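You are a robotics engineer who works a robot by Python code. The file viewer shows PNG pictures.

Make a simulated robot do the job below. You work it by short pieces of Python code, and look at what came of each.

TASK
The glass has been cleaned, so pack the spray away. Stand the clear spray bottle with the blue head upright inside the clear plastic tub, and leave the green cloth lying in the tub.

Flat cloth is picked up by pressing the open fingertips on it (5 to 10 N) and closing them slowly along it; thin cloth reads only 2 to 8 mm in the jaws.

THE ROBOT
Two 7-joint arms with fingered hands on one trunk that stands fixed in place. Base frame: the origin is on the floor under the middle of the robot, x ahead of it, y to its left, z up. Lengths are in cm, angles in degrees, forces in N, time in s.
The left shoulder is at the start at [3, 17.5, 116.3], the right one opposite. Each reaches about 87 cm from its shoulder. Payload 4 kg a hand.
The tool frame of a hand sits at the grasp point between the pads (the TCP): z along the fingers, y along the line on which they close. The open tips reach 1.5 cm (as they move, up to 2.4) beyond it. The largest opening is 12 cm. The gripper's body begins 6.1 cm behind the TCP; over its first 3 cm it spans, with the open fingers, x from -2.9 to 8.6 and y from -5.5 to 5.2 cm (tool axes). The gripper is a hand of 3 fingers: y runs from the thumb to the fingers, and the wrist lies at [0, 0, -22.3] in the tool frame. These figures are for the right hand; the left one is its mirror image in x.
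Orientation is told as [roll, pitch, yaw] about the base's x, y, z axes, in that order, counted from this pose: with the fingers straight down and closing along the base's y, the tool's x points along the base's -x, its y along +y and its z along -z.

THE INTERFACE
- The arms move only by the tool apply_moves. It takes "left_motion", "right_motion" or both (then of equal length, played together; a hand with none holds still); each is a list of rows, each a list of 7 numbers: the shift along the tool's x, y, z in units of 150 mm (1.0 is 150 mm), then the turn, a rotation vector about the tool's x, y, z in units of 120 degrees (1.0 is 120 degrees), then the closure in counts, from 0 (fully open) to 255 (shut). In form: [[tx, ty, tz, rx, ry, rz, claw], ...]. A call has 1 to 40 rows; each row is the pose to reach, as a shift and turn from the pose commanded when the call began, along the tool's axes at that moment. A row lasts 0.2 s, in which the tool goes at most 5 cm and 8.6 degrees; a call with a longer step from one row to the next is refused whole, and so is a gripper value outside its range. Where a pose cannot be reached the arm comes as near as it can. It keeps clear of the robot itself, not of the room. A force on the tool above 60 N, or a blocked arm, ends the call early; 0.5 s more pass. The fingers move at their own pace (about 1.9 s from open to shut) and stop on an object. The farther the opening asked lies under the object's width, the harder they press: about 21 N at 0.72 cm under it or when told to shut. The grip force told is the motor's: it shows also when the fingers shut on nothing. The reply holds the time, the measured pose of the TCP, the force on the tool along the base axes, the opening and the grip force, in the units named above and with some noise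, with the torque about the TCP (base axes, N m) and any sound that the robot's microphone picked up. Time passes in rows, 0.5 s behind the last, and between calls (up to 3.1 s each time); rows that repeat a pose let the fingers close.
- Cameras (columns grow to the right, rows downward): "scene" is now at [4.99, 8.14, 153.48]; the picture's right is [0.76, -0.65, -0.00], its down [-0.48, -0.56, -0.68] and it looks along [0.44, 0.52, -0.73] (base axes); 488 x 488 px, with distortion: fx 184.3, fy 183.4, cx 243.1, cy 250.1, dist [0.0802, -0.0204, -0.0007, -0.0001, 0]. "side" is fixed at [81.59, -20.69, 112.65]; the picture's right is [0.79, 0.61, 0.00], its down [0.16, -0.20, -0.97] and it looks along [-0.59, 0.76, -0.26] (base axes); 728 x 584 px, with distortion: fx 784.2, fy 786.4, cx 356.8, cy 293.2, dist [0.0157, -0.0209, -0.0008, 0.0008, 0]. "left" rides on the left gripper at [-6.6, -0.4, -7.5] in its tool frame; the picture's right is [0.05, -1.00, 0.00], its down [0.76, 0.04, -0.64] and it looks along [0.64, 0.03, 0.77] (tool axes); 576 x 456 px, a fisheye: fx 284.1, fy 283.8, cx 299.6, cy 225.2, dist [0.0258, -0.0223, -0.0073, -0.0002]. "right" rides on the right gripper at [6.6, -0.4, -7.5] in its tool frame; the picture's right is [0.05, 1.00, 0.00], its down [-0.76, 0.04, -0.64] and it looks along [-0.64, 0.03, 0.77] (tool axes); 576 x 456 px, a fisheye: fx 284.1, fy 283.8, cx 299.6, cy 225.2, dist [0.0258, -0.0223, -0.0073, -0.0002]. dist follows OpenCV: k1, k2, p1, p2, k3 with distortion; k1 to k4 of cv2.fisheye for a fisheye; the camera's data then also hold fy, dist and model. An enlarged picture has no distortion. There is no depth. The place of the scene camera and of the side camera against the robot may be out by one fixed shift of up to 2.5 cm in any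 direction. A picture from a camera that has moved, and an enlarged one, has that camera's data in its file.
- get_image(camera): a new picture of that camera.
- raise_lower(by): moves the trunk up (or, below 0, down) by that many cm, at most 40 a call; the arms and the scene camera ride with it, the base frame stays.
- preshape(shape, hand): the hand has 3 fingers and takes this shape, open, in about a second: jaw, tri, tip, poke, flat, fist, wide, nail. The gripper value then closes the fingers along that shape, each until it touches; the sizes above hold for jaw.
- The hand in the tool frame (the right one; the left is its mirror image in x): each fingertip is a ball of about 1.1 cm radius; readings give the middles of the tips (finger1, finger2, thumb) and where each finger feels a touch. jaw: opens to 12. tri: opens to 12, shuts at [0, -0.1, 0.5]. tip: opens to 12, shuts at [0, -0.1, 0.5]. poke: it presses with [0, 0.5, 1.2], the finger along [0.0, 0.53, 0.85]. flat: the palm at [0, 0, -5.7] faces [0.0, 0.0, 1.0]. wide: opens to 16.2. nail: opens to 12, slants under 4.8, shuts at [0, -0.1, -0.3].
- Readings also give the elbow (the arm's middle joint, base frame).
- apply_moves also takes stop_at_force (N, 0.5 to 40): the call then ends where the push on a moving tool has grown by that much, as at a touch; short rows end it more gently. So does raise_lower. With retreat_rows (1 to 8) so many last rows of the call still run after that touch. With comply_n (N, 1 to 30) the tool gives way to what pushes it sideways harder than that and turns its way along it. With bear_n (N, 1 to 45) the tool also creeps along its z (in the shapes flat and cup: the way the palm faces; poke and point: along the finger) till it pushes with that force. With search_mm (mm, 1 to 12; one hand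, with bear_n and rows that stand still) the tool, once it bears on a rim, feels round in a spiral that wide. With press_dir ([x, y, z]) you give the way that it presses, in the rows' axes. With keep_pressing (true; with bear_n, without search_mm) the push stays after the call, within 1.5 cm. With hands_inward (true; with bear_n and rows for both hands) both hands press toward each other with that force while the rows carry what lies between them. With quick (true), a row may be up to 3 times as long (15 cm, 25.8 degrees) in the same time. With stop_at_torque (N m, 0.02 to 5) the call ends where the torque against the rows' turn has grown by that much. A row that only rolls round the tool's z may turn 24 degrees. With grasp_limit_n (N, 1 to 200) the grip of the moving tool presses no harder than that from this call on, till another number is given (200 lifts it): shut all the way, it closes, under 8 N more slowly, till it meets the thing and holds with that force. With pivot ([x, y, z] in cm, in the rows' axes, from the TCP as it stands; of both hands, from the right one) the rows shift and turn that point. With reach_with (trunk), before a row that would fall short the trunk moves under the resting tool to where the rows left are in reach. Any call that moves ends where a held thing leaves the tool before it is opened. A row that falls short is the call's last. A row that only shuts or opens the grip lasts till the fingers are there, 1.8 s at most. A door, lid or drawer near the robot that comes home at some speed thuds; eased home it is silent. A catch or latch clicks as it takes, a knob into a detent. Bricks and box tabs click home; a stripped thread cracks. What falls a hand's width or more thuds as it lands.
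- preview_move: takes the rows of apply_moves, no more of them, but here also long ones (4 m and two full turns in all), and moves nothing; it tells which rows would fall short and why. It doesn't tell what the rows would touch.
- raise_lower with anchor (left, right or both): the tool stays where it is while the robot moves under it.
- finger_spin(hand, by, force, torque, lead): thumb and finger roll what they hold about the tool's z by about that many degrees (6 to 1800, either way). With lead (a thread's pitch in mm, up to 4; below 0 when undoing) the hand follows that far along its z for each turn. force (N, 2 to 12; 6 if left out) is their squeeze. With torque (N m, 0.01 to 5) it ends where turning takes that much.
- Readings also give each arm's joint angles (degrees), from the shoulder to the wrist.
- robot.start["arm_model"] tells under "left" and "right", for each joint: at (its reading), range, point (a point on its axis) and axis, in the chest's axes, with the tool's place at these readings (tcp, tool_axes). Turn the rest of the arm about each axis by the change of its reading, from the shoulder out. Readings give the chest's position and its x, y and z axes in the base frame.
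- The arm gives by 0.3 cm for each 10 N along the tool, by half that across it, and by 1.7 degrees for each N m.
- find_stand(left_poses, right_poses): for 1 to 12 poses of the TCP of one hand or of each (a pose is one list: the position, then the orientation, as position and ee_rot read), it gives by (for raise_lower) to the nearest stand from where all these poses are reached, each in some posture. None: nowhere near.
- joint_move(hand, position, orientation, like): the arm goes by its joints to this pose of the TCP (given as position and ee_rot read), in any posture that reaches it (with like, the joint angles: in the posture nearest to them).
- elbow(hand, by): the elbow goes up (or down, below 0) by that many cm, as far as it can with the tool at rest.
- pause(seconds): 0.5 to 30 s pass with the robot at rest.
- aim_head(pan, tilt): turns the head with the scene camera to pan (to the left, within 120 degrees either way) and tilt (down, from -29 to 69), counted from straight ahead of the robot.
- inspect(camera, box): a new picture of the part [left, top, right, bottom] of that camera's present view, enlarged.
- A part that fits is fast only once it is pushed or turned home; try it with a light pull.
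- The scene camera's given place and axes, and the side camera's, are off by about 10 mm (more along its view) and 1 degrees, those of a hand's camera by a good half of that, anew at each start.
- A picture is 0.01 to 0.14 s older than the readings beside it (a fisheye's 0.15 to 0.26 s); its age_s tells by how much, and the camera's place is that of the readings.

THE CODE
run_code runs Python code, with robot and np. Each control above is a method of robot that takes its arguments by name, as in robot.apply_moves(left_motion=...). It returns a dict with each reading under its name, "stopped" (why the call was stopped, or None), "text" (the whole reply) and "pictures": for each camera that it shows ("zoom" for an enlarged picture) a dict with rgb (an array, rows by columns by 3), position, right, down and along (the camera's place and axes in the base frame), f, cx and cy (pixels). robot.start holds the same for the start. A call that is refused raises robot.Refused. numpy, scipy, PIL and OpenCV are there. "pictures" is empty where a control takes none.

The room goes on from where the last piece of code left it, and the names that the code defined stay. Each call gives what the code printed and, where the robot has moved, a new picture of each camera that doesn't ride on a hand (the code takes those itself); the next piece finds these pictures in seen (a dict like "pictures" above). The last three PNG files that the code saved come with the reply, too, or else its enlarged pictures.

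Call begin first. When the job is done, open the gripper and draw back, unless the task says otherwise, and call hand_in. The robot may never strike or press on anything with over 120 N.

Request:
begin()

```text
The code runs in /workdir/runs/start0.
clock: 0.0
left_position: [33.42, 50.36, 107.19]
left_ee_rot: [0.0, 0.0, -0.1]
left_ft_force: [0.2, -0.8, -0.3]
left_torque: [-0.03, -0.03, 0.02]
left_width: 11.98
left_grasp_force: 0.1
left_shape: jaw
left_fingertips: [[-1.52, 7.1, 0.48], [1.52, 7.08, 0.51], [-0.02, -7.19, 0.27]]
left_joint angles: [25.0, 12.6, -18.8, 100.0, -12.9, 54.9, 53.3]
left_elbow: [12.01, 33.68, 144.4]
right_position: [44.47, 5.55, 100.98]
right_ee_rot: [0.0, -0.1, 0.0]
right_ft_force: [-0.1, -0.4, -0.2]
right_torque: [0.01, 0.03, -0.01]
right_width: 12.03
right_grasp_force: 0.0
right_shape: jaw
right_fingertips: [[1.5, 7.0, 0.48], [-1.46, 7.06, 0.55], [0.0, -7.29, 0.25]]
right_joint angles: [-30.2, 45.5, 0.0, 96.9, -22.6, 50.3, -43.4]
right_elbow: [25.66, -12.33, 140.36]
trunk travel left (down, up): [-22.5, 31.5]
chest position: [0.03, -0.1, 116.37]
chest axes: [[1.0, 0.0, -0.0003], [0.0, 1.0, -0.0001], [0.0003, 0.0001, 1.0]]
head pan, tilt: [49.5, 47.1]
at 0 s; pictures: scene, side
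```

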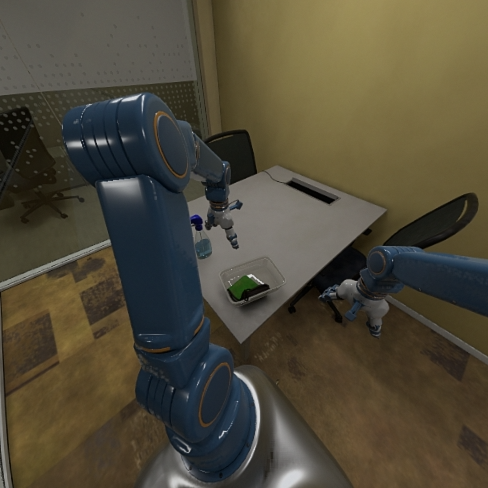

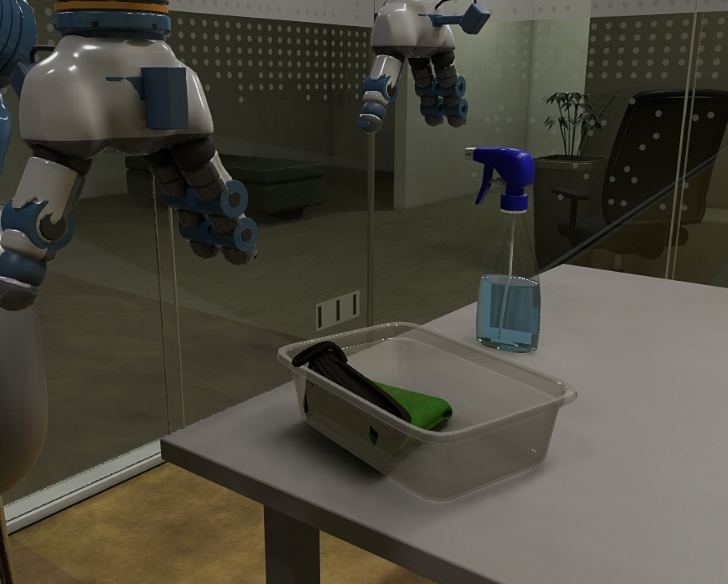

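```python
from PIL import Image
print(robot.start.keys())
for k,v in robot.start['pictures'].items():
    print(k,{a:b for a,b in v.items() if a!='rgb'})
a=robot.inspect(camera='side',box=[260,290,600,530]); 
b=robot.inspect(camera='scene',box=[180,195,300,315]);
c=robot.get_image(camera='left')
Image.fromarray(a['pictures']['zoom']['rgb']).save('a.png')
Image.fromarray(b['pictures']['zoom']['rgb']).save('b.png')
Image.fromarray(c['pictures']['left']['rgb']).save('c.png')
for r in (a,b,c):
  for k,v in r['pictures'].items():
    print(k,{a_:b_ for a_,b_ in v.items() if a_!='rgb'}, v['rgb'].shape)
print(robot.start['arm_model'])
```

```text
dict_keys(['stopped', 'text', 'clock', 'left_position', 'left_ee_rot', 'left_ft_force', 'left_torque', 'left_width', 'left_grasp_force', 'left_shape', 'left_fingertips', 'left_joint angles', 'left_elbow', 'right_position', 'right_ee_rot', 'right_ft_force', 'right_torque', 'right_width', 'right_grasp_force', 'right_shape', 'right_fingertips', 'right_joint angles', 'right_elbow', 'trunk travel left (down, up)', 'chest position', 'chest axes', 'head pan, tilt', 'pictures', 'arm_model'])
scene {'position': array([  4.99,   8.14, 153.48]), 'right': array([ 7.603e-01, -6.496e-01, -2.000e-04]), 'down': array([-0.476 , -0.5569, -0.6807]), 'along': array([ 0.442 ,  0.5176, -0.7326]), 'f': 184.3, 'cx': 243.1, 'cy': 250.1, 'fy': 183.4, 'dist': array([ 0.0802, -0.0204, -0.0007, -0.0001,  0.    ]), 'model': 'radial', 'age_s': 0.041}
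right {'position': array([ 37.72,   5.1 , 108.42]), 'right': array([-5.330e-02,  9.985e-01,  8.000e-04]), 'down': array([0.7647, 0.0403, 0.6432]), 'along': array([ 0.6423,  0.0348, -0.7657]), 'f': 284.1, 'cx': 299.6, 'cy': 225.2, 'fy': 283.8, 'dist': array([ 0.0258, -0.0223, -0.0073, -0.0002]), 'model': 'fisheye', 'age_s': 0.198}
left {'position': array([ 40.03,  50.07, 114.58]), 'right': array([-5.410e-02, -9.985e-01,  3.000e-04]), 'down': array([-0.7635,  0.0416,  0.6444]), 'along': array([-0.6435,  0.0347, -0.7646]), 'f': 284.1, 'cx': 299.6, 'cy': 225.2, 'fy': 283.8, 'dist': array([ 0.0258, -0.0223, -0.0073, -0.0002]), 'model': 'fisheye', 'age_s': 0.163}
side {'position': array([ 81.59, -20.69, 112.65]), 'right': array([0.7896, 0.6137, 0.    ]), 'down': array([ 0.1566, -0.2015, -0.9669]), 'along': array([-0.5933,  0.7634, -0.2552]), 'f': 784.2, 'cx': 356.8, 'cy': 293.2, 'fy': 786.4, 'dist': array([ 0.0157, -0.0209, -0.0008,  0.0008,  0.    ]), 'model': 'radial', 'age_s': 0.103}
zoom {'position': array([ 81.59, -20.69, 112.65]), 'right': array([0.7896, 0.6137, 0.    ]), 'down': array([ 0.1566, -0.2015, -0.9669]), 'along': array([-0.5933,  0.7634, -0.2552]), 'f': 1681.6, 'cx': 207.4, 'cy': 40.8, 'age_s': 0.103} (581, 728, 3)
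zoom {'position': array([  4.99,   8.14, 153.48]), 'right': array([ 7.603e-01, -6.496e-01, -2.000e-04]), 'down': array([-0.476 , -0.5569, -0.6807]), 'along': array([ 0.442 ,  0.5176, -0.7326]), 'f': 752.1, 'cx': 256.3, 'cy': 224.2, 'age_s': 0.041} (488, 488, 3)
left {'position': array([ 40.03,  50.07, 114.58]), 'right': array([-5.410e-02, -9.985e-01,  3.000e-04]), 'down': array([-0.7635,  0.0416,  0.6444]), 'along': array([-0.6435,  0.0347, -0.7646]), 'f': 284.1, 'cx': 299.6, 'cy': 225.2, 'fy': 283.8, 'dist': array([ 0.0258, -0.0223, -0.0073, -0.0002]), 'model': 'fisheye', 'age_s': 0.163} (456, 576, 3)
{'left': {'at': [25.03, 12.62, -18.78, 99.99, -12.9, 54.87, 53.33], 'range': [[-129.0, 129.0], [-84.0, 118.0], [-147.0, 147.0], [2.0, 147.0], [-164.0, 164.0], [-115.0, 115.0], [-172.0, 172.0]], 'point': [[2.97, 12.01, -15.01], [2.96, 17.49, 0.02], [4.93, 21.7, 8.86], [12.06, 33.57, 27.94], [19.65, 40.22, 25.15], [33.36, 50.43, 13.14], [33.36, 50.43, 6.14]], 'axis': [[-0.0003, 0.3428, 0.9394], [-0.423, 0.8512, -0.3108], [-0.1977, -0.4214, -0.8851], [-0.6851, 0.7051, -0.1827], [-0.6562, -0.4885, 0.5752], [-0.5972, 0.8021, -0.0001], [-0.0003, -0.0001, 1.0]], 'slides': [False, False, False, False, False, False, False], 'tcp': [33.37, 50.43, -9.12], 'tool_axes': [[-1.0, 0.0, -0.0003], [0.0, 1.0, 0.0001], [0.0003, 0.0001, -1.0]]}, 'right': {'at': [-30.2, 45.47, -0.05, 96.92, -22.62, 50.27, -43.35], 'range': [[-129.0, 129.0], [-84.0, 118.0], [-147.0, 147.0], [2.0, 147.0], [-164.0, 164.0], [-115.0, 115.0], [-172.0, 172.0]], 'point': [[2.97, -12.02, -15.01], [2.96, -17.51, 0.02], [9.11, -16.55, 7.83], [25.64, -12.23, 24.07], [33.3, -6.14, 20.34], [44.33, 5.54, 7.0], [44.33, 5.54, 0.0]], 'axis': [[0.0003, 0.343, -0.9394], [-0.5031, 0.8119, 0.2963], [0.6159, 0.0963, 0.7819], [-0.5025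, 0.8124, 0.2958], [0.5282, 0.5593, -0.6389], [-0.7271, 0.6865, -0.0001], [0.0003, 0.0002, -1.0]], 'slides': [False, False, False, False, False, False, False], 'tcp': [44.34, 5.55, -15.26], 'tool_axes': [[-1.0, 0.0001, -0.0003], [0.0001, 1.0, 0.0002], [0.0003, 0.0002, -1.0]]}}
at 0 s; pictures: a.png, b.png, c.png
```

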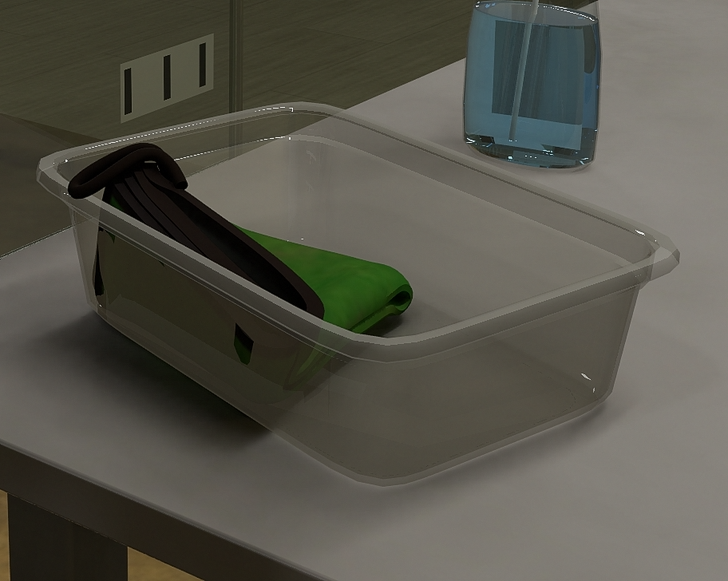

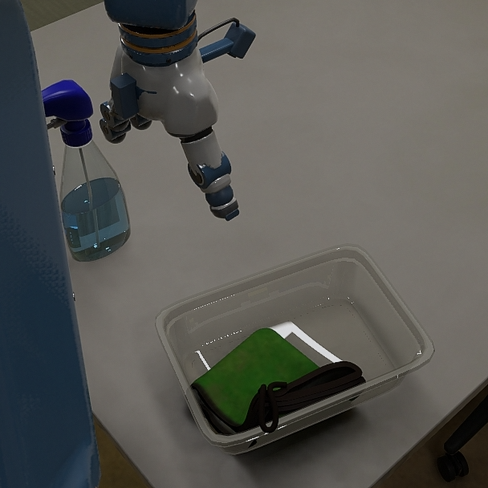

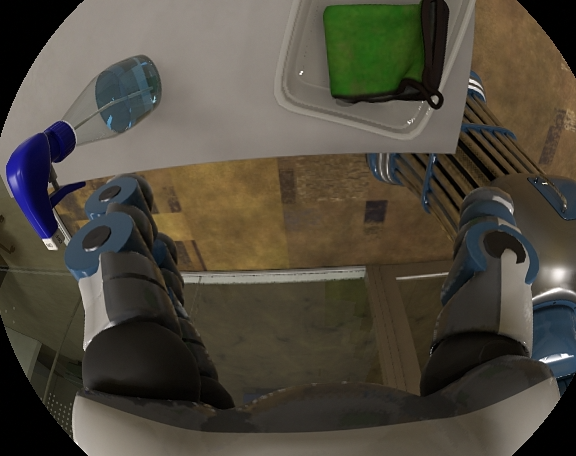

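```python
import cv2
from scipy.spatial.transform import Rotation as Rot
np.set_printoptions(precision=2,suppress=True)
def ray(P,u,v):
    f=P['f']; fy=P.get('fy',f)
    K=np.array([[f,0,P['cx']],[0,fy,P['cy']],[0,0,1.]])
    pt=np.array([[[u,v]]],float)
    if P.get('model')=='fisheye':
        x,y=cv2.fisheye.undistortPoints(pt,K,np.array(P['dist'],float))[0,0]
    elif 'dist' in P:
        x,y=cv2.undistortPoints(pt,K,np.array(P['dist'],float))[0,0]
    else:
        x,y=(u-P['cx'])/f,(v-P['cy'])/fy
    d=x*np.array(P['right'])+y*np.array(P['down'])+np.array(P['along'])
    return np.array(P['position'],float),d/np.linalg.norm(d)
def proj(P,X):
    X=np.atleast_2d(np.array(X,float))-P['position']
    C=np.stack([X@P['right'],X@P['down'],X@P['along']],1)
    f=P['f']; fy=P.get('fy',f)
    K=np.array([[f,0,P['cx']],[0,fy,P['cy']],[0,0,1.]])
    if P.get('model')=='fisheye':
        r=np.hypot(C[:,0],C[:,1]); th=np.arctan2(r,C[:,2]); k=P['dist']
        td=th*(1+k[0]*th**2+k[1]*th**4+k[2]*th**6+k[3]*th**8)
        return np.stack([f*td*C[:,0]/r+P['cx'],fy*td*C[:,1]/r+P['cy']],1)
    return cv2.projectPoints(C,np.zeros(3),np.zeros(3),K,np.array(P.get('dist',np.zeros(5)),float))[0][:,0]
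def onz(P,u,v,z):
    o,d=ray(P,u,v); return o+d*(z-o[2])/d[2]
def tri(*obs):
    A=np.zeros((3,3));b=np.zeros(3);R=[]
    for P,u,v in obs:
        o,d=ray(P,u,v);M=np.eye(3)-np.outer(d,d);A+=M;b+=M@o;R.append((o,M))
    X=np.linalg.solve(A,b)
    return X,np.array([np.linalg.norm(M@(X-o)) for o,M in R])
S=robot.start['pictures']
ZA=a['pictures']['zoom'];ZB=b['pictures']['zoom'];L0=c['pictures']['left']
print('table corner',tri((S['side'],162,438),(S['scene'],240,342),(L0,456,152)))
print('bottle base',tri((S['side'],507,345),(ZB,99,240),(L0,143,82)))
print('bottle collar',tri((S['side'],514,204),(ZB,77,135),(L0,60,140)))
print('bottle nozzle',tri((S['side'],467,153),(L0,52,247)))
print('loop',tri((ZA,75,190),(ZB,268,429),(L0,437,106)))
print('tub corners')
print(tri((ZA,40,172),(ZB,215,447),(L0,413,137)))
print(tri((ZA,305,103),(ZB,158,313),(L0,280,103)))
print(tri((ZA,678,255),(ZB,352,246)))
print(tri((ZA,385,352),(ZB,432,355)))
Image.fromarray(S['right']['rgb']).save('a.png')
d=robot.inspect(camera='side',box=[420,130,600,370]); ZD=d['pictures']['zoom']
Image.fromarray(ZD['rgb']).save('b.png')
```

```text
table corner (array([20.16, 26.08, 76.71]), array([0.83, 1.19, 1.7 ]))
bottle base (array([34.39, 73.33, 77.17]), array([0.89, 1.55, 1.67]))
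bottle collar (array([34.26, 73.03, 96.24]), array([1.45, 1.34, 1.52]))
bottle nozzle (array([ 30.37,  68.08, 104.32]), array([0.04, 0.04]))
loop (array([30.38, 34.99, 84.71]), array([0.67, 1.04, 1.18]))
tub corners
(array([25.7 , 37.25, 83.81]), array([0.85, 1.33, 1.45]))
(array([30.6 , 53.3 , 84.74]), array([0.69, 1.38, 1.41]))
(array([54.54, 47.7 , 83.55]), array([0.74, 0.74]))
(array([49.62, 30.77, 83.76]), array([0.73, 0.73]))
at 0 s; pictures: a.png, b.png
```

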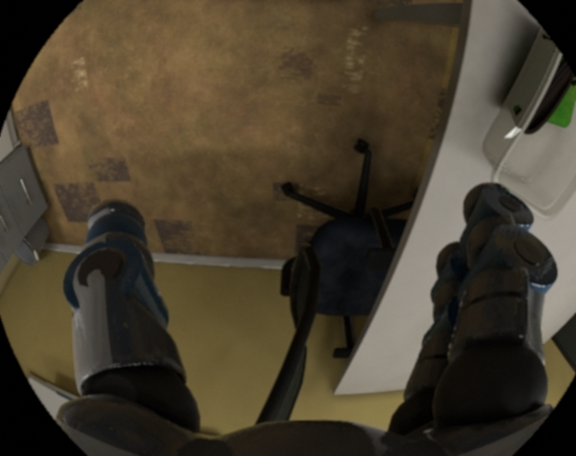

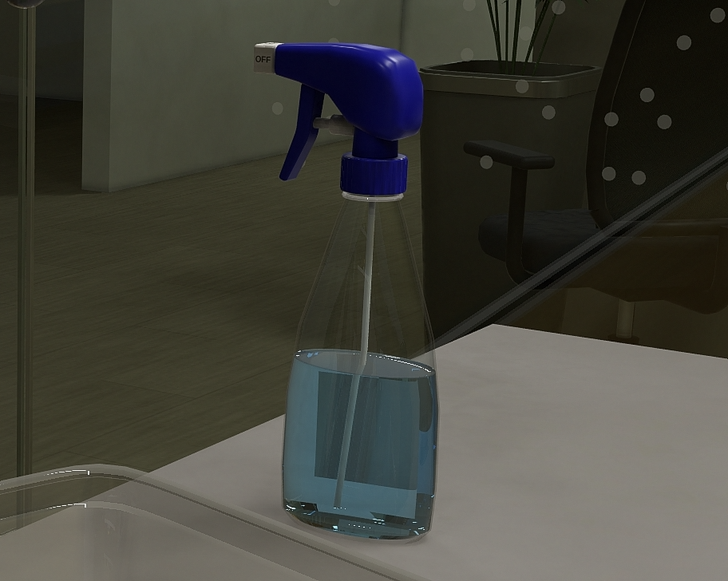

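```python
R0=np.array([[-1,0,0],[0,1,0],[0,0,-1.]])
def Rm(rpy): return Rot.from_euler('xyz',rpy,degrees=True).as_matrix()@R0
def rpy(R): return Rot.from_matrix(R@R0.T).as_euler('xyz',degrees=True)
last=robot.start
cmd={h:[np.array(last[h+'_position'],float),Rm(last[h+'_ee_rot']),0] for h in('left','right')}
def show(r,h='left'):
    print('t',r['clock'],'stopped',r['stopped'],'pos',r[h+'_position'],'rot',r[h+'_ee_rot'],'F',r[h+'_ft_force'],'T',r[h+'_torque'],'w',r[h+'_width'],'g',r[h+'_grasp_force'],'q',r[h+'_joint angles'],'elb',r[h+'_elbow'])
def mkrows(h,p,R=None,g=None,step=3.0,astep=6.0,hold=0,smooth=True):
    p0,Rc,g0=cmd[h]
    p=np.array(p,float); R=Rc if R is None else R; g=g0 if g is None else g
    dp=Rc.T@(p-p0); rv=Rot.from_matrix(Rc.T@R).as_rotvec(degrees=True)
    k=1.5 if smooth else 1
    n=int(max(1,np.ceil(k*np.linalg.norm(dp)/step),np.ceil(k*np.linalg.norm(rv)/astep)))
    rows=[]
    for i in range(1,n+1):
        s=i/n
        if smooth: s=3*s*s-2*s**3
        rows.append([*(dp*s/15),*(rv*s/120),g])
    rows+= [rows[-1]]*hold
    return [[float(x) for x in r] for r in rows],p,R,g
def move(h,p,R=None,g=None,step=3.0,astep=6.0,hold=0,smooth=True,**kw):
    global last
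    rows,p,R,g=mkrows(h,p,R,g,step,astep,hold,smooth)
    r=robot.apply_moves(**{h+'_motion':rows},**kw); last=r
    pm=np.array(r[h+'_position'],float)
    if r['stopped'] or np.linalg.norm(pm-p)>0.6:
        cmd[h]=[pm,Rm(r[h+'_ee_rot']),g]; print('DEVIATION',r['text'])
    else: cmd[h]=[p,R,g]
    show(r,h); return r
def pic(cam,name=None):
    P=robot.get_image(camera=cam)['pictures'][cam]
    if name: Image.fromarray(P['rgb']).save(name)
    return P
move('left',[52,45,110],hold=2); L1=pic('left','a.png')
move('left',[52,60,116],hold=2); L2=pic('left','b.png')
move('left',[50,75,118],hold=2); L3=pic('left','c.png')
print(last['text'])
```

```text
t 3.2 stopped None pos [52.04, 45.15, 110.0] rot [0.0, 0.0, -0.1] F [-0.2, 0.2, -0.4] T [-0.03, 0.0, 0.03] w 11.98 g 0.1 q [14.8, 35.8, -14.5, 62.5, -9.9, 73.8, 66.1] elb [24.26, 32.38, 137.63]
DEVIATION clock: 5.4
left_position: [51.99, 54.6, 113.77]
left_ee_rot: [0.0, 0.0, -0.1]
left_ft_force: [0.7, 0.2, -0.4]
left_torque: [0.0, -0.01, 0.0]
left_width: 11.98
left_grasp_force: 0.1
left_shape: jaw
left_fingertips: [[-1.52, 7.1, 0.48], [1.52, 7.08, 0.51], [-0.02, -7.19, 0.27]]
left_joint angles: [28.3, 55.2, -13.1, 12.6, -5.7, 101.1, 53.5]
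left_elbow: [28.0, 36.67, 126.58]
left hand out of reach, approached as far as the arm can: row 6 (row 6: the arm is stretched; short by 1.7 cm and 0.0 degrees)
right_position: [44.4, 5.62, 100.95]
right_ee_rot: [0.0, -0.1, 0.0]
right_ft_force: [0.2, -0.9, -0.4]
right_torque: [-0.02, -0.01, 0.0]
right_width: 12.03
right_grasp_force: 0.0
right_shape: jaw
right_fingertips: [[1.5, 7.0, 0.48], [-1.46, 7.06, 0.55], [0.0, -7.29, 0.25]]
right_joint angles: [-30.1, 45.7, -0.1, 96.9, -22.7, 50.1, -43.3]
right_elbow: [25.7, -11.87, 140.55]
left joints allow a turn about the tool's z of: [230.0, -120.0]
trunk travel left (down, up): [-22.5, 31.5]
chest position: [0.04, 0.02, 116.55]
chest axes: [[1.0, 0.0, -0.0006], [0.0, 1.0, -0.0002], [0.0006, 0.0002, 1.0]]
head pan, tilt: [49.5, 47.1]
t 5.4 stopped None pos [51.99, 54.6, 113.77] rot [0.0, 0.0, -0.1] F [0.7, 0.2, -0.4] T [0.0, -0.01, 0.0] w 11.98 g 0.1 q [28.3, 55.2, -13.1, 12.6, -5.7, 101.1, 53.5] elb [28.0, 36.67, 126.58]
DEVIATION clock: 6.1
left_position: [51.83, 54.66, 113.62]
left_ee_rot: [-0.1, 0.1, -0.1]
left_ft_force: [1.4, -0.4, -0.7]
left_torque: [0.02, -0.01, -0.02]
left_width: 11.98
left_grasp_force: 0.0
left_shape: jaw
left_fingertips: [[-1.52, 7.1, 0.48], [1.52, 7.08, 0.51], [-0.02, -7.19, 0.27]]
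left_joint angles: [28.4, 56.7, -17.0, 9.8, -1.9, 102.7, 53.0]
left_elbow: [28.63, 36.93, 125.64]
left hand out of reach, approached as far as the arm can: row 1 (row 1: the arm is stretched; short by 0.5 cm and 0.0 degrees)
right_position: [44.38, 5.6, 100.96]
right_ee_rot: [0.0, -0.1, 0.0]
right_ft_force: [-0.1, 0.4, 0.8]
right_torque: [-0.01, -0.01, 0.02]
right_width: 12.03
right_grasp_force: 0.1
right_shape: jaw
right_fingertips: [[1.5, 7.0, 0.48], [-1.46, 7.06, 0.55], [0.0, -7.29, 0.25]]
right_joint angles: [-30.1, 45.7, -0.1, 96.9, -22.7, 50.1, -43.3]
right_elbow: [25.7, -11.87, 140.55]
left joints allow a turn about the tool's z of: [230.0, -120.0]
trunk travel left (down, up): [-22.5, 31.5]
chest position: [0.02, -0.0, 116.58]
chest axes: [[1.0, 0.0, -0.0004], [0.0, 1.0, -0.0001], [0.0004, 0.0001, 1.0]]
head pan, tilt: [49.5, 47.1]
t 6.1 stopped None pos [51.83, 54.66, 113.62] rot [-0.1, 0.1, -0.1] F [1.4, -0.4, -0.7] T [0.02, -0.01, -0.02] w 11.98 g 0.0 q [28.4, 56.7, -17.0, 9.8, -1.9, 102.7, 53.0] elb [28.63, 36.93, 125.64]
clock: 6.1
left_position: [51.83, 54.66, 113.62]
left_ee_rot: [-0.1, 0.1, -0.1]
left_ft_force: [1.4, -0.4, -0.7]
left_torque: [0.02, -0.01, -0.02]
left_width: 11.98
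left_grasp_force: 0.0
left_shape: jaw
left_fingertips: [[-1.52, 7.1, 0.48], [1.52, 7.08, 0.51], [-0.02, -7.19, 0.27]]
left_joint angles: [28.4, 56.7, -17.0, 9.8, -1.9, 102.7, 53.0]
left_elbow: [28.63, 36.93, 125.64]
left hand out of reach, approached as far as the arm can: row 1 (row 1: the arm is stretched; short by 0.5 cm and 0.0 degrees)
right_position: [44.38, 5.6, 100.96]
right_ee_rot: [0.0, -0.1, 0.0]
right_ft_force: [-0.1, 0.4, 0.8]
right_torque: [-0.01, -0.01, 0.02]
right_width: 12.03
right_grasp_force: 0.1
right_shape: jaw
right_fingertips: [[1.5, 7.0, 0.48], [-1.46, 7.06, 0.55], [0.0, -7.29, 0.25]]
right_joint angles: [-30.1, 45.7, -0.1, 96.9, -22.7, 50.1, -43.3]
right_elbow: [25.7, -11.87, 140.55]
left joints allow a turn about the tool's z of: [230.0, -120.0]
trunk travel left (down, up): [-22.5, 31.5]
chest position: [0.02, -0.0, 116.58]
chest axes: [[1.0, 0.0, -0.0004], [0.0, 1.0, -0.0001], [0.0004, 0.0001, 1.0]]
head pan, tilt: [49.5, 47.1]
at 6 s; pictures: scene, side, a.png, b.png, c.png
```

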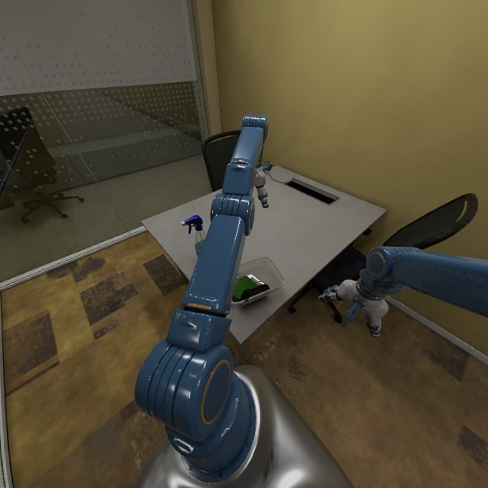

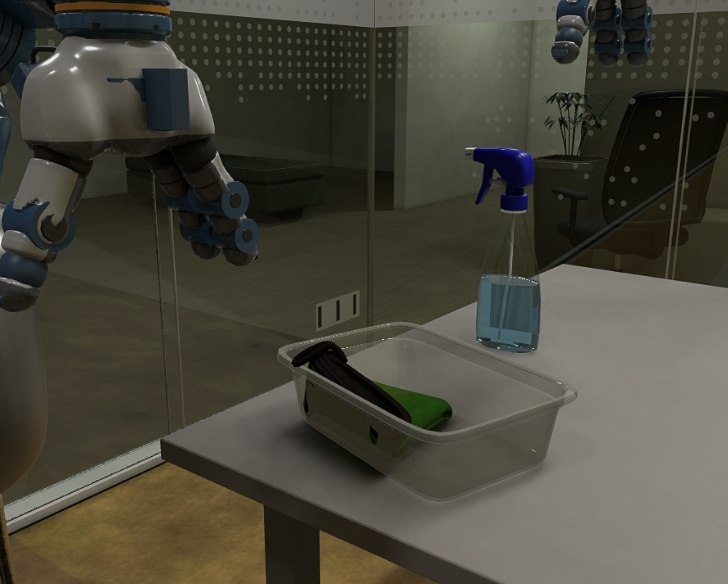

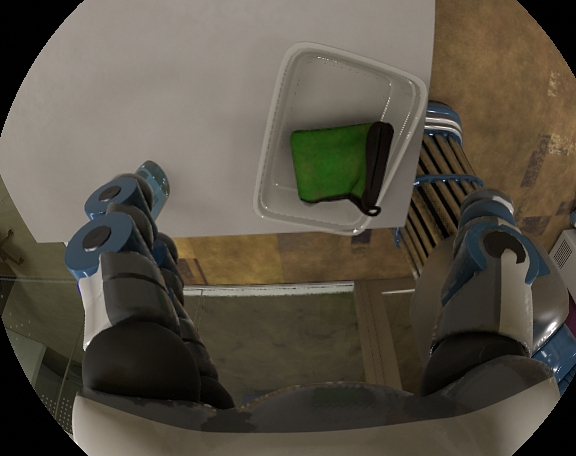

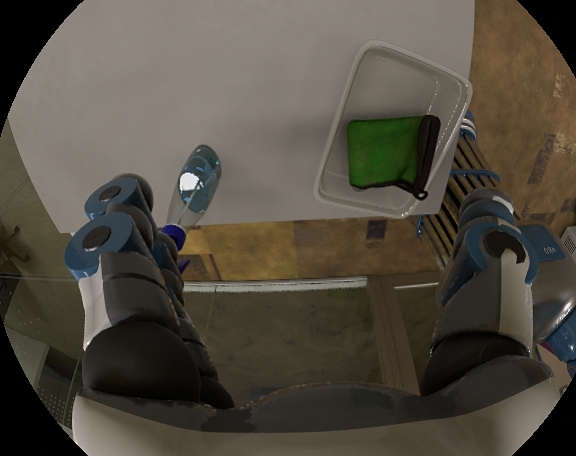

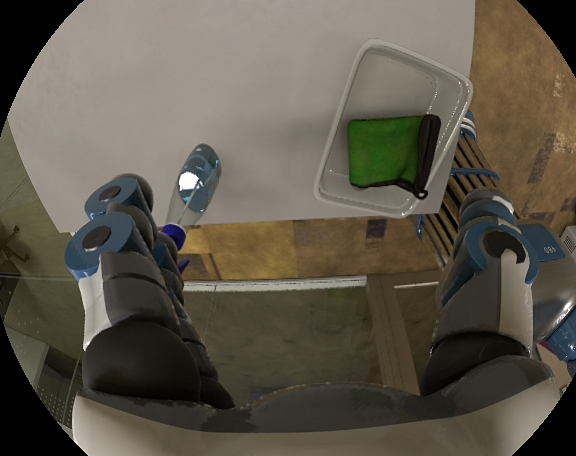

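```python
from PIL import ImageDraw
print('table corner',tri((L0,456,152),(L1,405,227),(L2,439,213)))
print('loop',tri((L0,435,101),(L1,373,211),(L2,422,196)))
print('cloth c1',tri((L0,325,8),(L1,292,132),(L2,350,121)))
print('collar',tri((L0,60,140),(L2,173,237)))
def ortho(P,z,x0,x1,y0,y1,s=20,name=None,grid=5):
    # image: right = +x, up = +y
    xs=np.arange(x0,x1,1/s); ys=np.arange(y1,y0,-1/s)
    X,Y=np.meshgrid(xs,ys); pts=np.stack([X.ravel(),Y.ravel(),np.full(X.size,z)],1)
    uv=proj(P,pts).reshape(*X.shape,2).astype(np.float32)
    im=cv2.remap(P['rgb'],uv[...,0],uv[...,1],cv2.INTER_CUBIC)
    im=Image.fromarray(im); D=ImageDraw.Draw(im)
    for x in range(int(np.ceil(x0/grid)*grid),int(x1),grid):
        D.text(((x-x0)*s+2,2),str(x),fill=(255,255,0))
        for y in range(int(np.ceil(y0/grid)*grid),int(y1),grid):
            u,v=(x-x0)*s,(y1-y)*s; D.line([u-3,v,u+3,v],fill=(255,0,0));D.line([u,v-3,u,v+3],fill=(255,0,0))
    for y in range(int(np.ceil(y0/grid)*grid),int(y1),grid): D.text((2,(y1-y)*s),str(y),fill=(255,255,0))
    if name: im.save(name)
    return im
ortho(L1,83,18,60,22,60,name='a.png');ortho(L2,83,18,60,22,60,name='b.png');ortho(L1,75.5,18,60,22,60,name='c.png')
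```

```text
table corner (array([21.01, 24.88, 74.6 ]), array([0.04, 0.08, 0.11]))
loop (array([31.77, 34.61, 82.99]), array([0.09, 0.12, 0.05]))
cloth c1 (array([42.33, 46.74, 75.49]), array([0.05, 0.05, 0.09]))
collar (array([35.03, 72.69, 94.83]), array([0.03, 0.03]))
at 6 s; pictures: a.png, b.png, c.png
```

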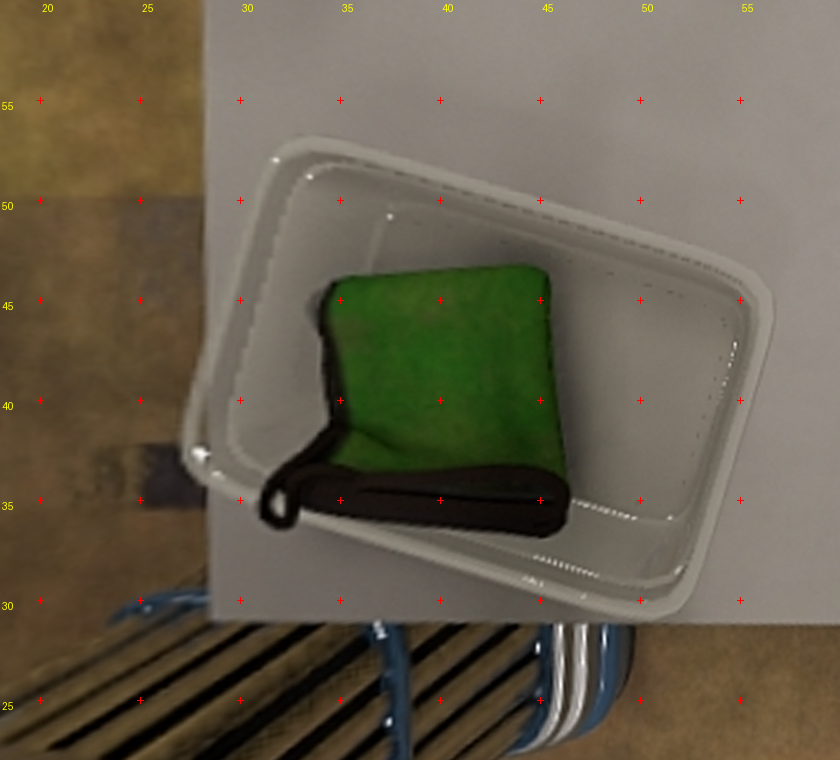

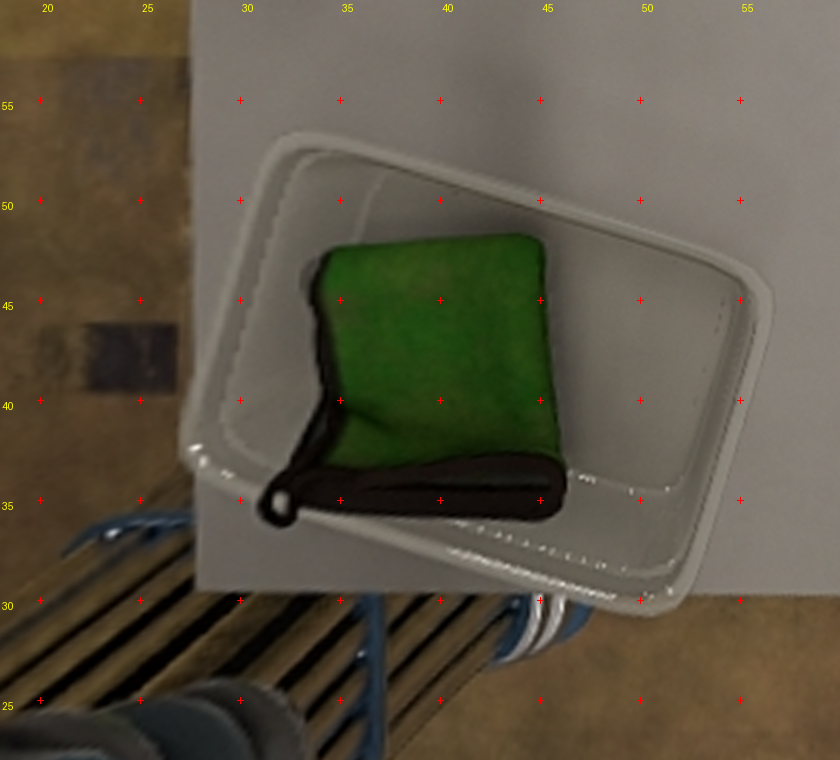

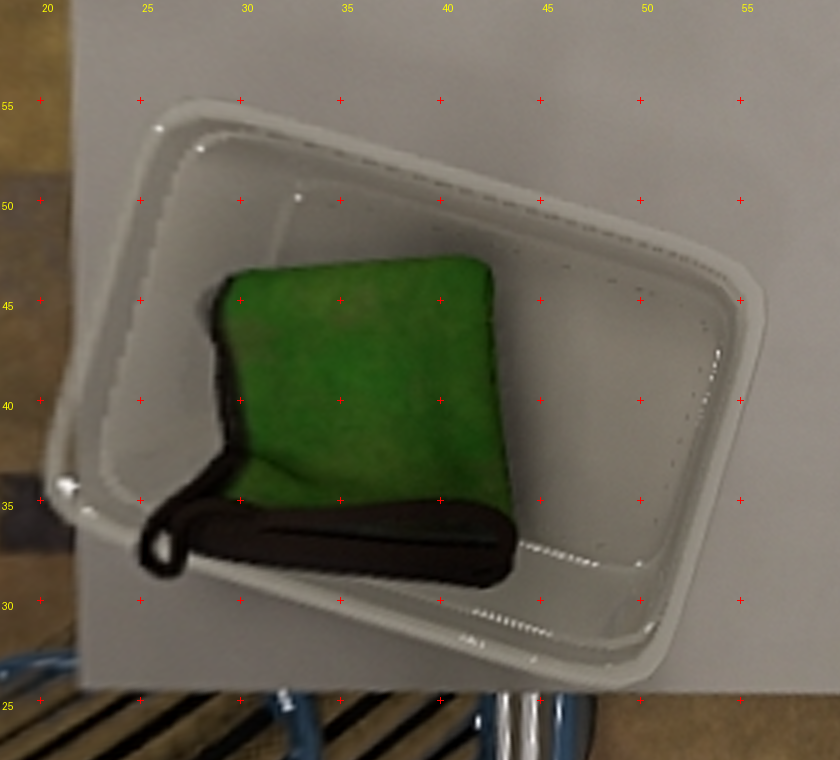

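```python
def sync():
    for h in ('left','right'):
        cmd[h][0]=np.array(last[h+'_position'],float); cmd[h][1]=Rm(last[h+'_ee_rot'])
def RT(yaw,tilt):
    # fingers tilted outward (toward the heading yaw), camera on the far/top side
    return Rm([0,-tilt,yaw])
print(RT(50,25))
move('left',[42,52,112],hold=1)
last=robot.raise_lower(by=8); sync(); show(last)
print(robot.find_stand(left_poses=[[35,72.7,100,0,-25,51],[35,72.7,113,0,-25,51],[48,39.5,113,0,-25,78],[48,39.5,100,0,-25,78]]))
rows,_,_,_=mkrows('left',[33,68,116],RT(51,25))
print(robot.preview_move(left_motion=rows)['text'])
```

```text
[[-0.58 -0.77  0.27]
 [-0.69  0.64  0.32]
 [-0.42  0.   -0.91]]
t 7.6 stopped None pos [42.04, 51.97, 112.18] rot [0.1, -0.1, -0.1] F [-0.7, 0.2, -0.2] T [-0.01, -0.02, 0.0] w 11.98 g 0.1 q [22.8, 22.9, -16.0, 75.6, -10.4, 70.2, 55.5] elb [17.18, 34.38, 141.55]
t 9.1 stopped None pos [42.07, 52.03, 120.1] rot [0.0, 0.1, -0.1] F [0.7, 0.6, -0.5] T [-0.03, -0.04, -0.01] w 11.98 g 0.1 q [23.3, 22.9, -15.3, 75.5, -10.7, 70.4, 55.8] elb [17.72, 34.67, 149.52]
{'stopped': None, 'text': 'by: 0.0', 'by': 0.0, 'pictures': {}}
every row is in reach
left fingertips at the last pose, as now bent (base frame): [[28.3, 73.5, 116.2], [26.6, 71.4, 115.0], [38.6, 63.4, 115.8]]
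at 9 s; pictures: scene, side
```

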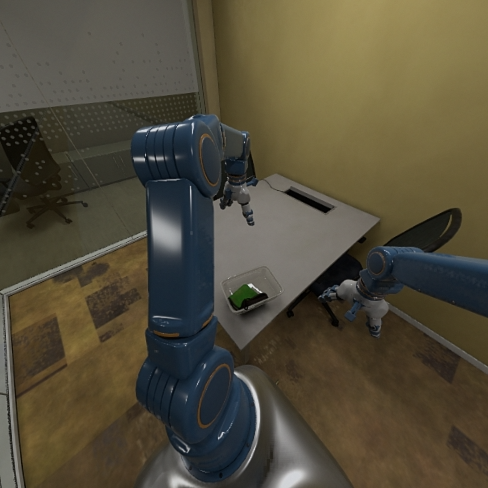

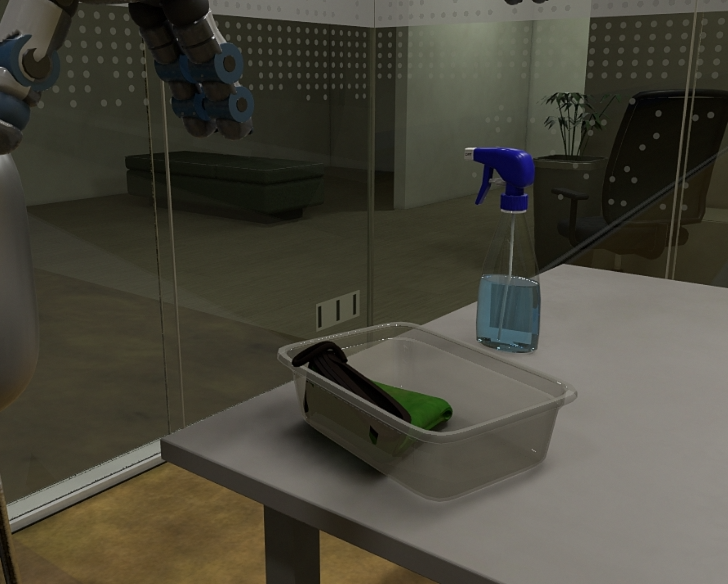

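```python
move('left',[33,68,116],RT(51,25),hold=3); L4=pic('left','a.png')
move('left',[28,60,110],RT(51,45),hold=3); L5=pic('left','b.png')
```

```text
t 12.8 stopped None pos [32.82, 67.89, 115.95] rot [0.0, -25.1, 51.3] F [0.6, 0.1, -0.5] T [0.0, -0.02, 0.0] w 11.98 g 0.2 q [36.4, 18.1, -26.0, 89.4, 4.0, 32.1, 77.5] elb [12.64, 36.44, 149.76]
t 14.7 stopped None pos [28.14, 59.99, 109.98] rot [-0.5, -45.2, 51.3] F [-0.4, -0.1, 0.7] T [-0.01, 0.0, 0.01] w 11.98 g 0.1 q [71.3, 9.3, 10.4, 129.5, -2.1, -20.2, 75.9] elb [6.57, 36.11, 151.77]
at 15 s; pictures: scene, side, a.png, b.png
```

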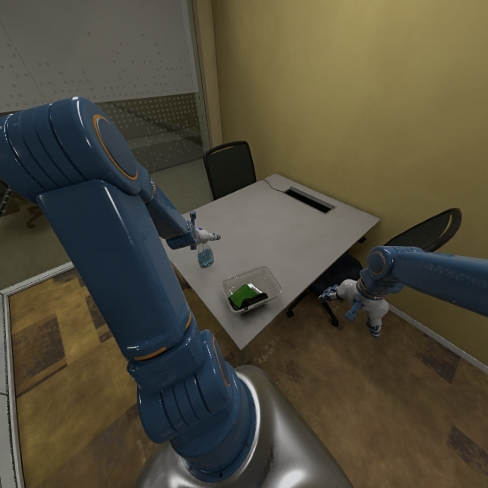

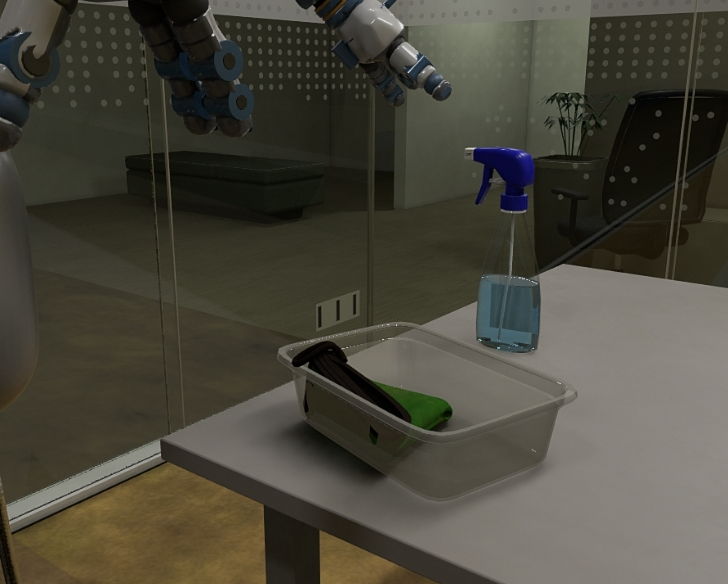

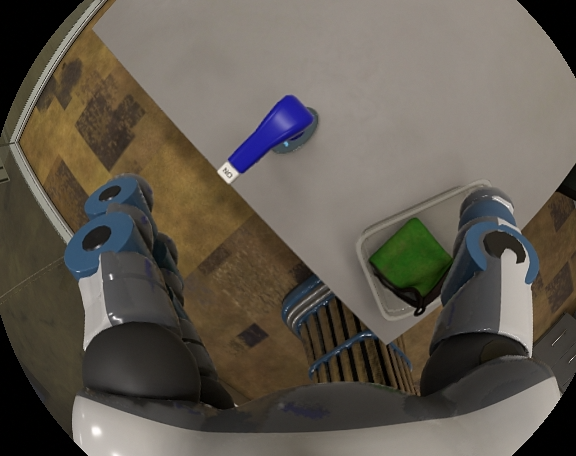

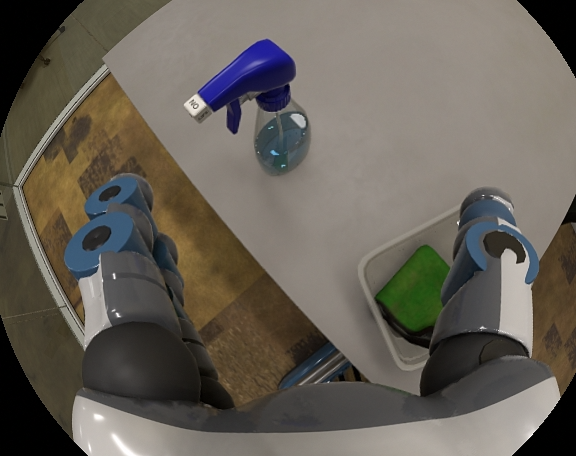

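```python
print('nozzle ON',tri((L4,228,172),(L5,194,103)))
print('trigger tip',tri((L5,234,132),(L0,85,185),(L2,189,261)))
print('head back top',tri((L4,292,97),(L5,268,42)))
z=robot.inspect(camera='left',box=[170,25,340,190]); Z5=z['pictures']['zoom']; Image.fromarray(Z5['rgb']).save('c.png')
ortho(L4,101.5,22,44,62,84,s=30,name='a.png',grid=2); ortho(L5,76,24,46,62,84,s=30,name='b.png',grid=2)
```

```text
nozzle ON (array([ 28.79,  72.96, 101.74]), array([0., 0.]))
trigger tip (array([29.91, 72.13, 94.65]), array([0.31, 0.28, 0.17]))
head back top (array([ 37.05,  74.21, 100.71]), array([0.1, 0.1]))
at 15 s; pictures: c.png, a.png, b.png
```

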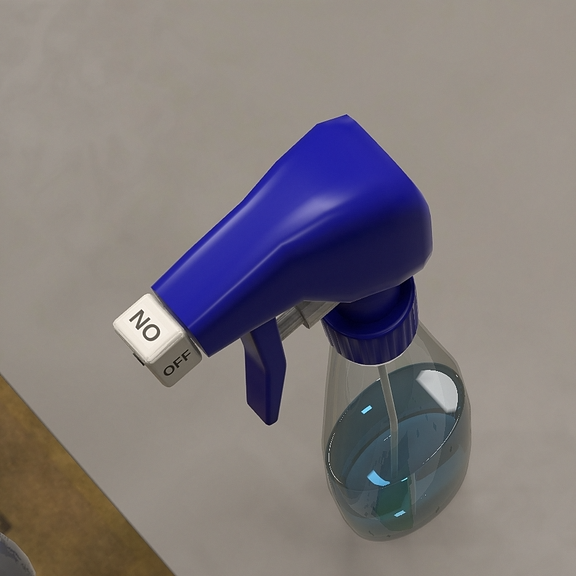

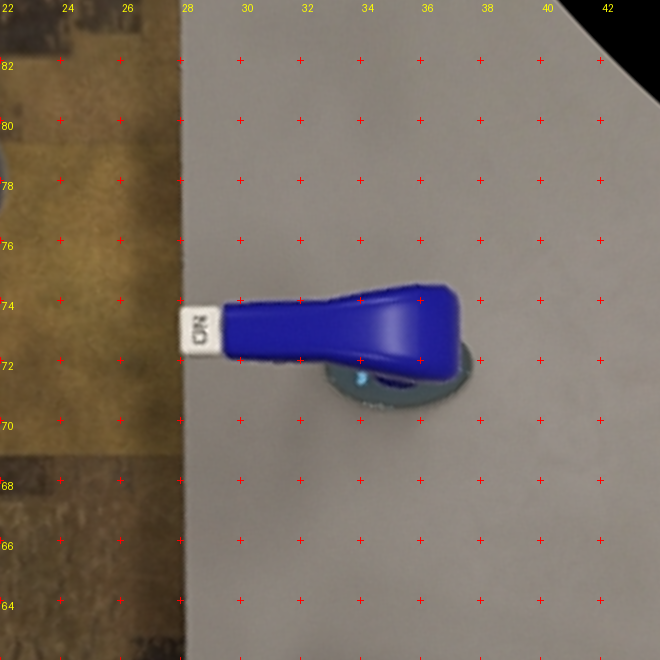

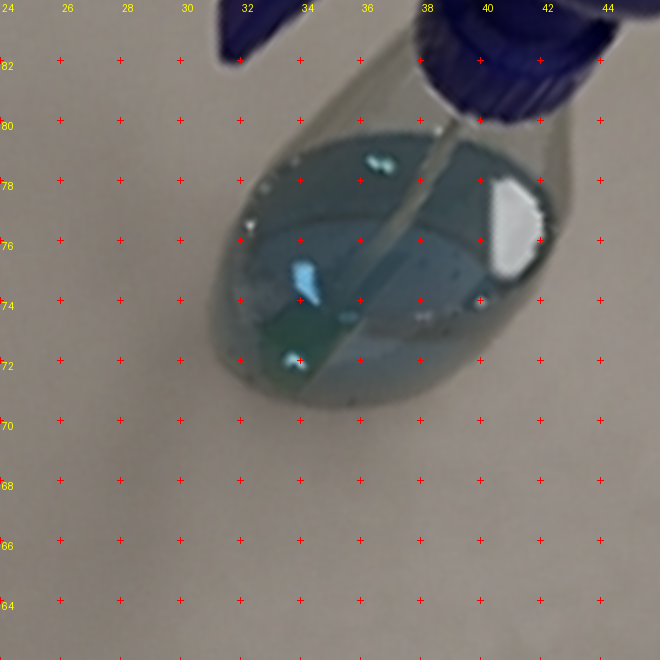

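```python
def side(P,y,x0,x1,z0,z1,s=40,name=None,grid=1):
    xs=np.arange(x0,x1,1/s); zs=np.arange(z1,z0,-1/s)
    X,Z=np.meshgrid(xs,zs); pts=np.stack([X.ravel(),np.full(X.size,y),Z.ravel()],1)
    uv=proj(P,pts).reshape(*X.shape,2).astype(np.float32)
    im=Image.fromarray(cv2.remap(P['rgb'],uv[...,0],uv[...,1],cv2.INTER_CUBIC)); D=ImageDraw.Draw(im)
    for x in range(x0,x1,grid):
        D.text(((x-x0)*s+2,2),str(x),fill=(255,255,0))
        for z in range(z0,z1,grid):
            u,v=(x-x0)*s,(z1-z)*s; D.line([u-2,v,u+2,v],fill=(255,0,0));D.line([u,v-2,u,v+2],fill=(255,0,0))
    for z in range(z0,z1,grid): D.text((2,(z1-z)*s),str(z),fill=(255,255,0))
    if name: im.save(name)
move('left',[34,57,104],RT(88,62),hold=3); L6=pic('left','a.png')
u=proj(L6,[[27,72.9,104],[40,72.9,104],[27,72.9,90],[40,72.9,90]]);print(u)
side(L6,72.9,26,42,88,105,name='b.png')
side(L6,72.9,26,44,72,105,s=22,grid=2,name='c.png')
print(robot.find_stand(left_poses=[[35.2,72.9,99.5,0,-10,0],[35.2,72.9,112,0,-10,0],[48,39.5,113,0,-10,80],[48,39.5,100,0,-10,80]]))
```

```text
t 17.6 stopped None pos [33.99, 56.82, 104.1] rot [-0.5, -61.8, 88.4] F [0.7, -0.2, 1.5] T [0.0, -0.05, 0.0] w 11.98 g 0.1 q [39.9, 36.0, 4.7, 122.2, 56.0, -71.1, 69.7] elb [20.33, 39.2, 142.79]
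[[189.22  30.27]
 [370.07  13.44]
 [231.3  142.55]
 [352.29 132.78]]
{'stopped': None, 'text': 'by: None', 'by': None, 'pictures': {}}
at 18 s; pictures: scene, side, a.png, b.png, c.png
```

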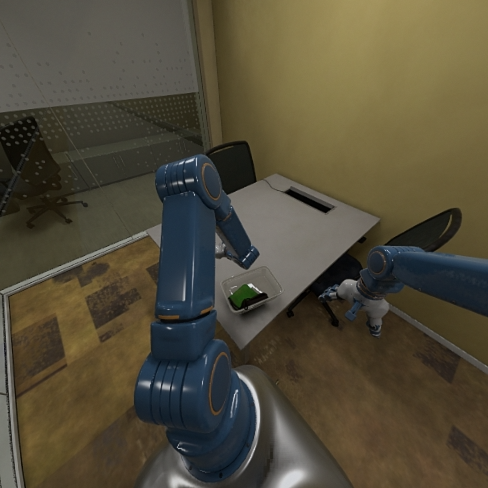

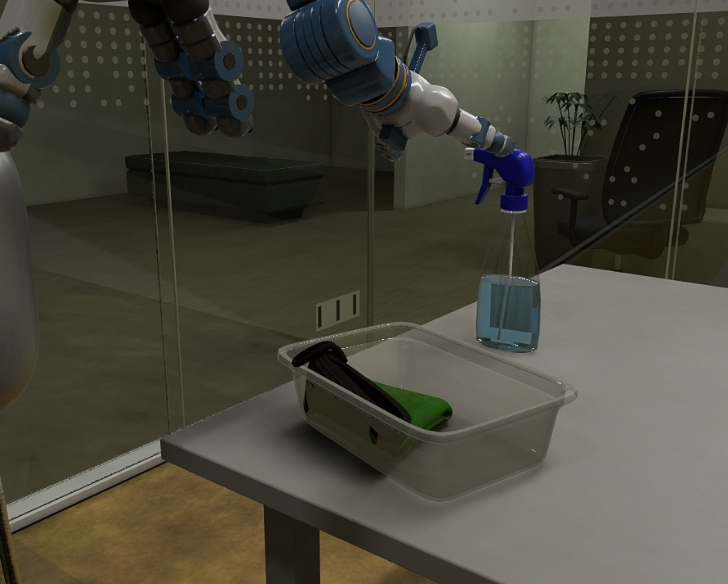

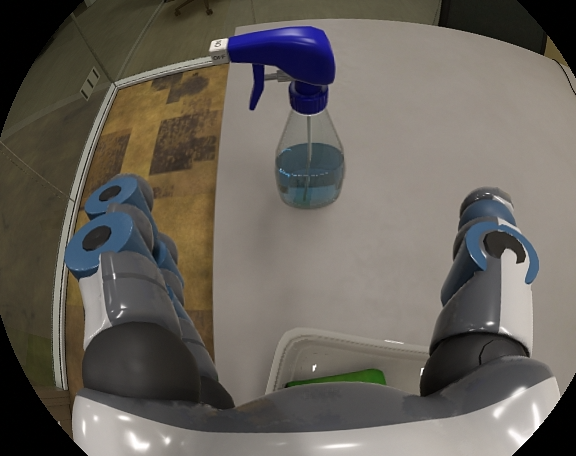

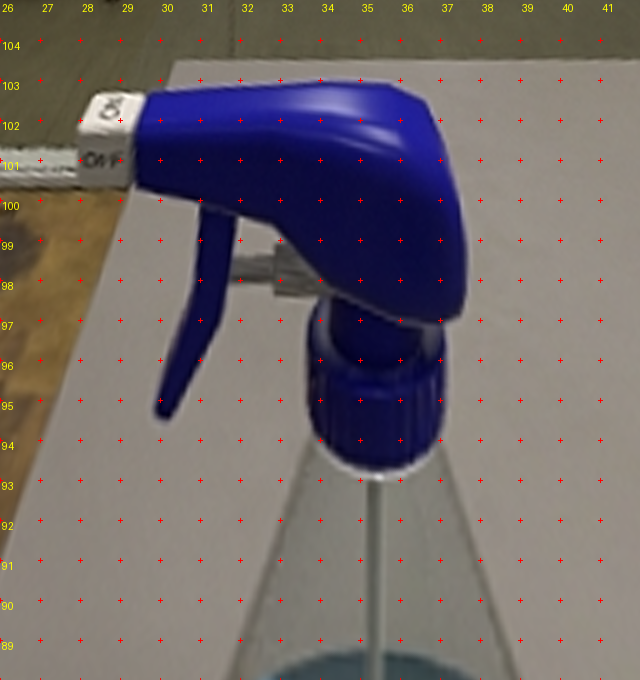

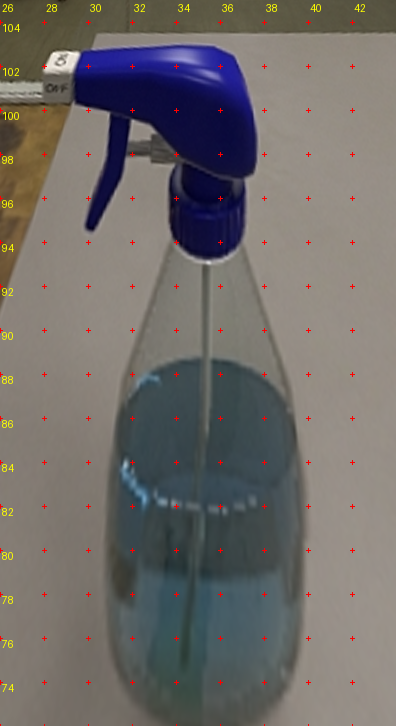

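```python
for t in (10,15,20,25,30):
    o=[]
    for p in ([35.2,72.9,100.3,0,-t,0],[35.2,72.9,112,0,-t,0],[48,39.5,113,0,-t,80],[48,39.5,100,0,-t,80]):
        o.append(robot.find_stand(left_poses=[p])['by'])
    print(t,o)
# other leans: about the tool's x
for ro in (10,20,30):
  print('roll',ro,[robot.find_stand(left_poses=[p])['by'] for p in ([35.2,72.9,100.3,ro,0,0],[35.2,72.9,112,ro,0,0])])
print(last['chest position'])
```

```text
10 [None, None, 0.0, 0.0]
15 [None, None, 0.0, 0.0]
20 [0.0, 10.0, 0.0, 0.0]
25 [0.0, 0.0, 0.0, 0.0]
30 [0.0, 0.0, 0.0, 0.0]
roll 10 [0.0, 10.0]
roll 20 [0.0, 10.0]
roll 30 [0.0, 0.0]
[0.04, 0.04, 124.32]
at 18 s; pictures: scene, side
```

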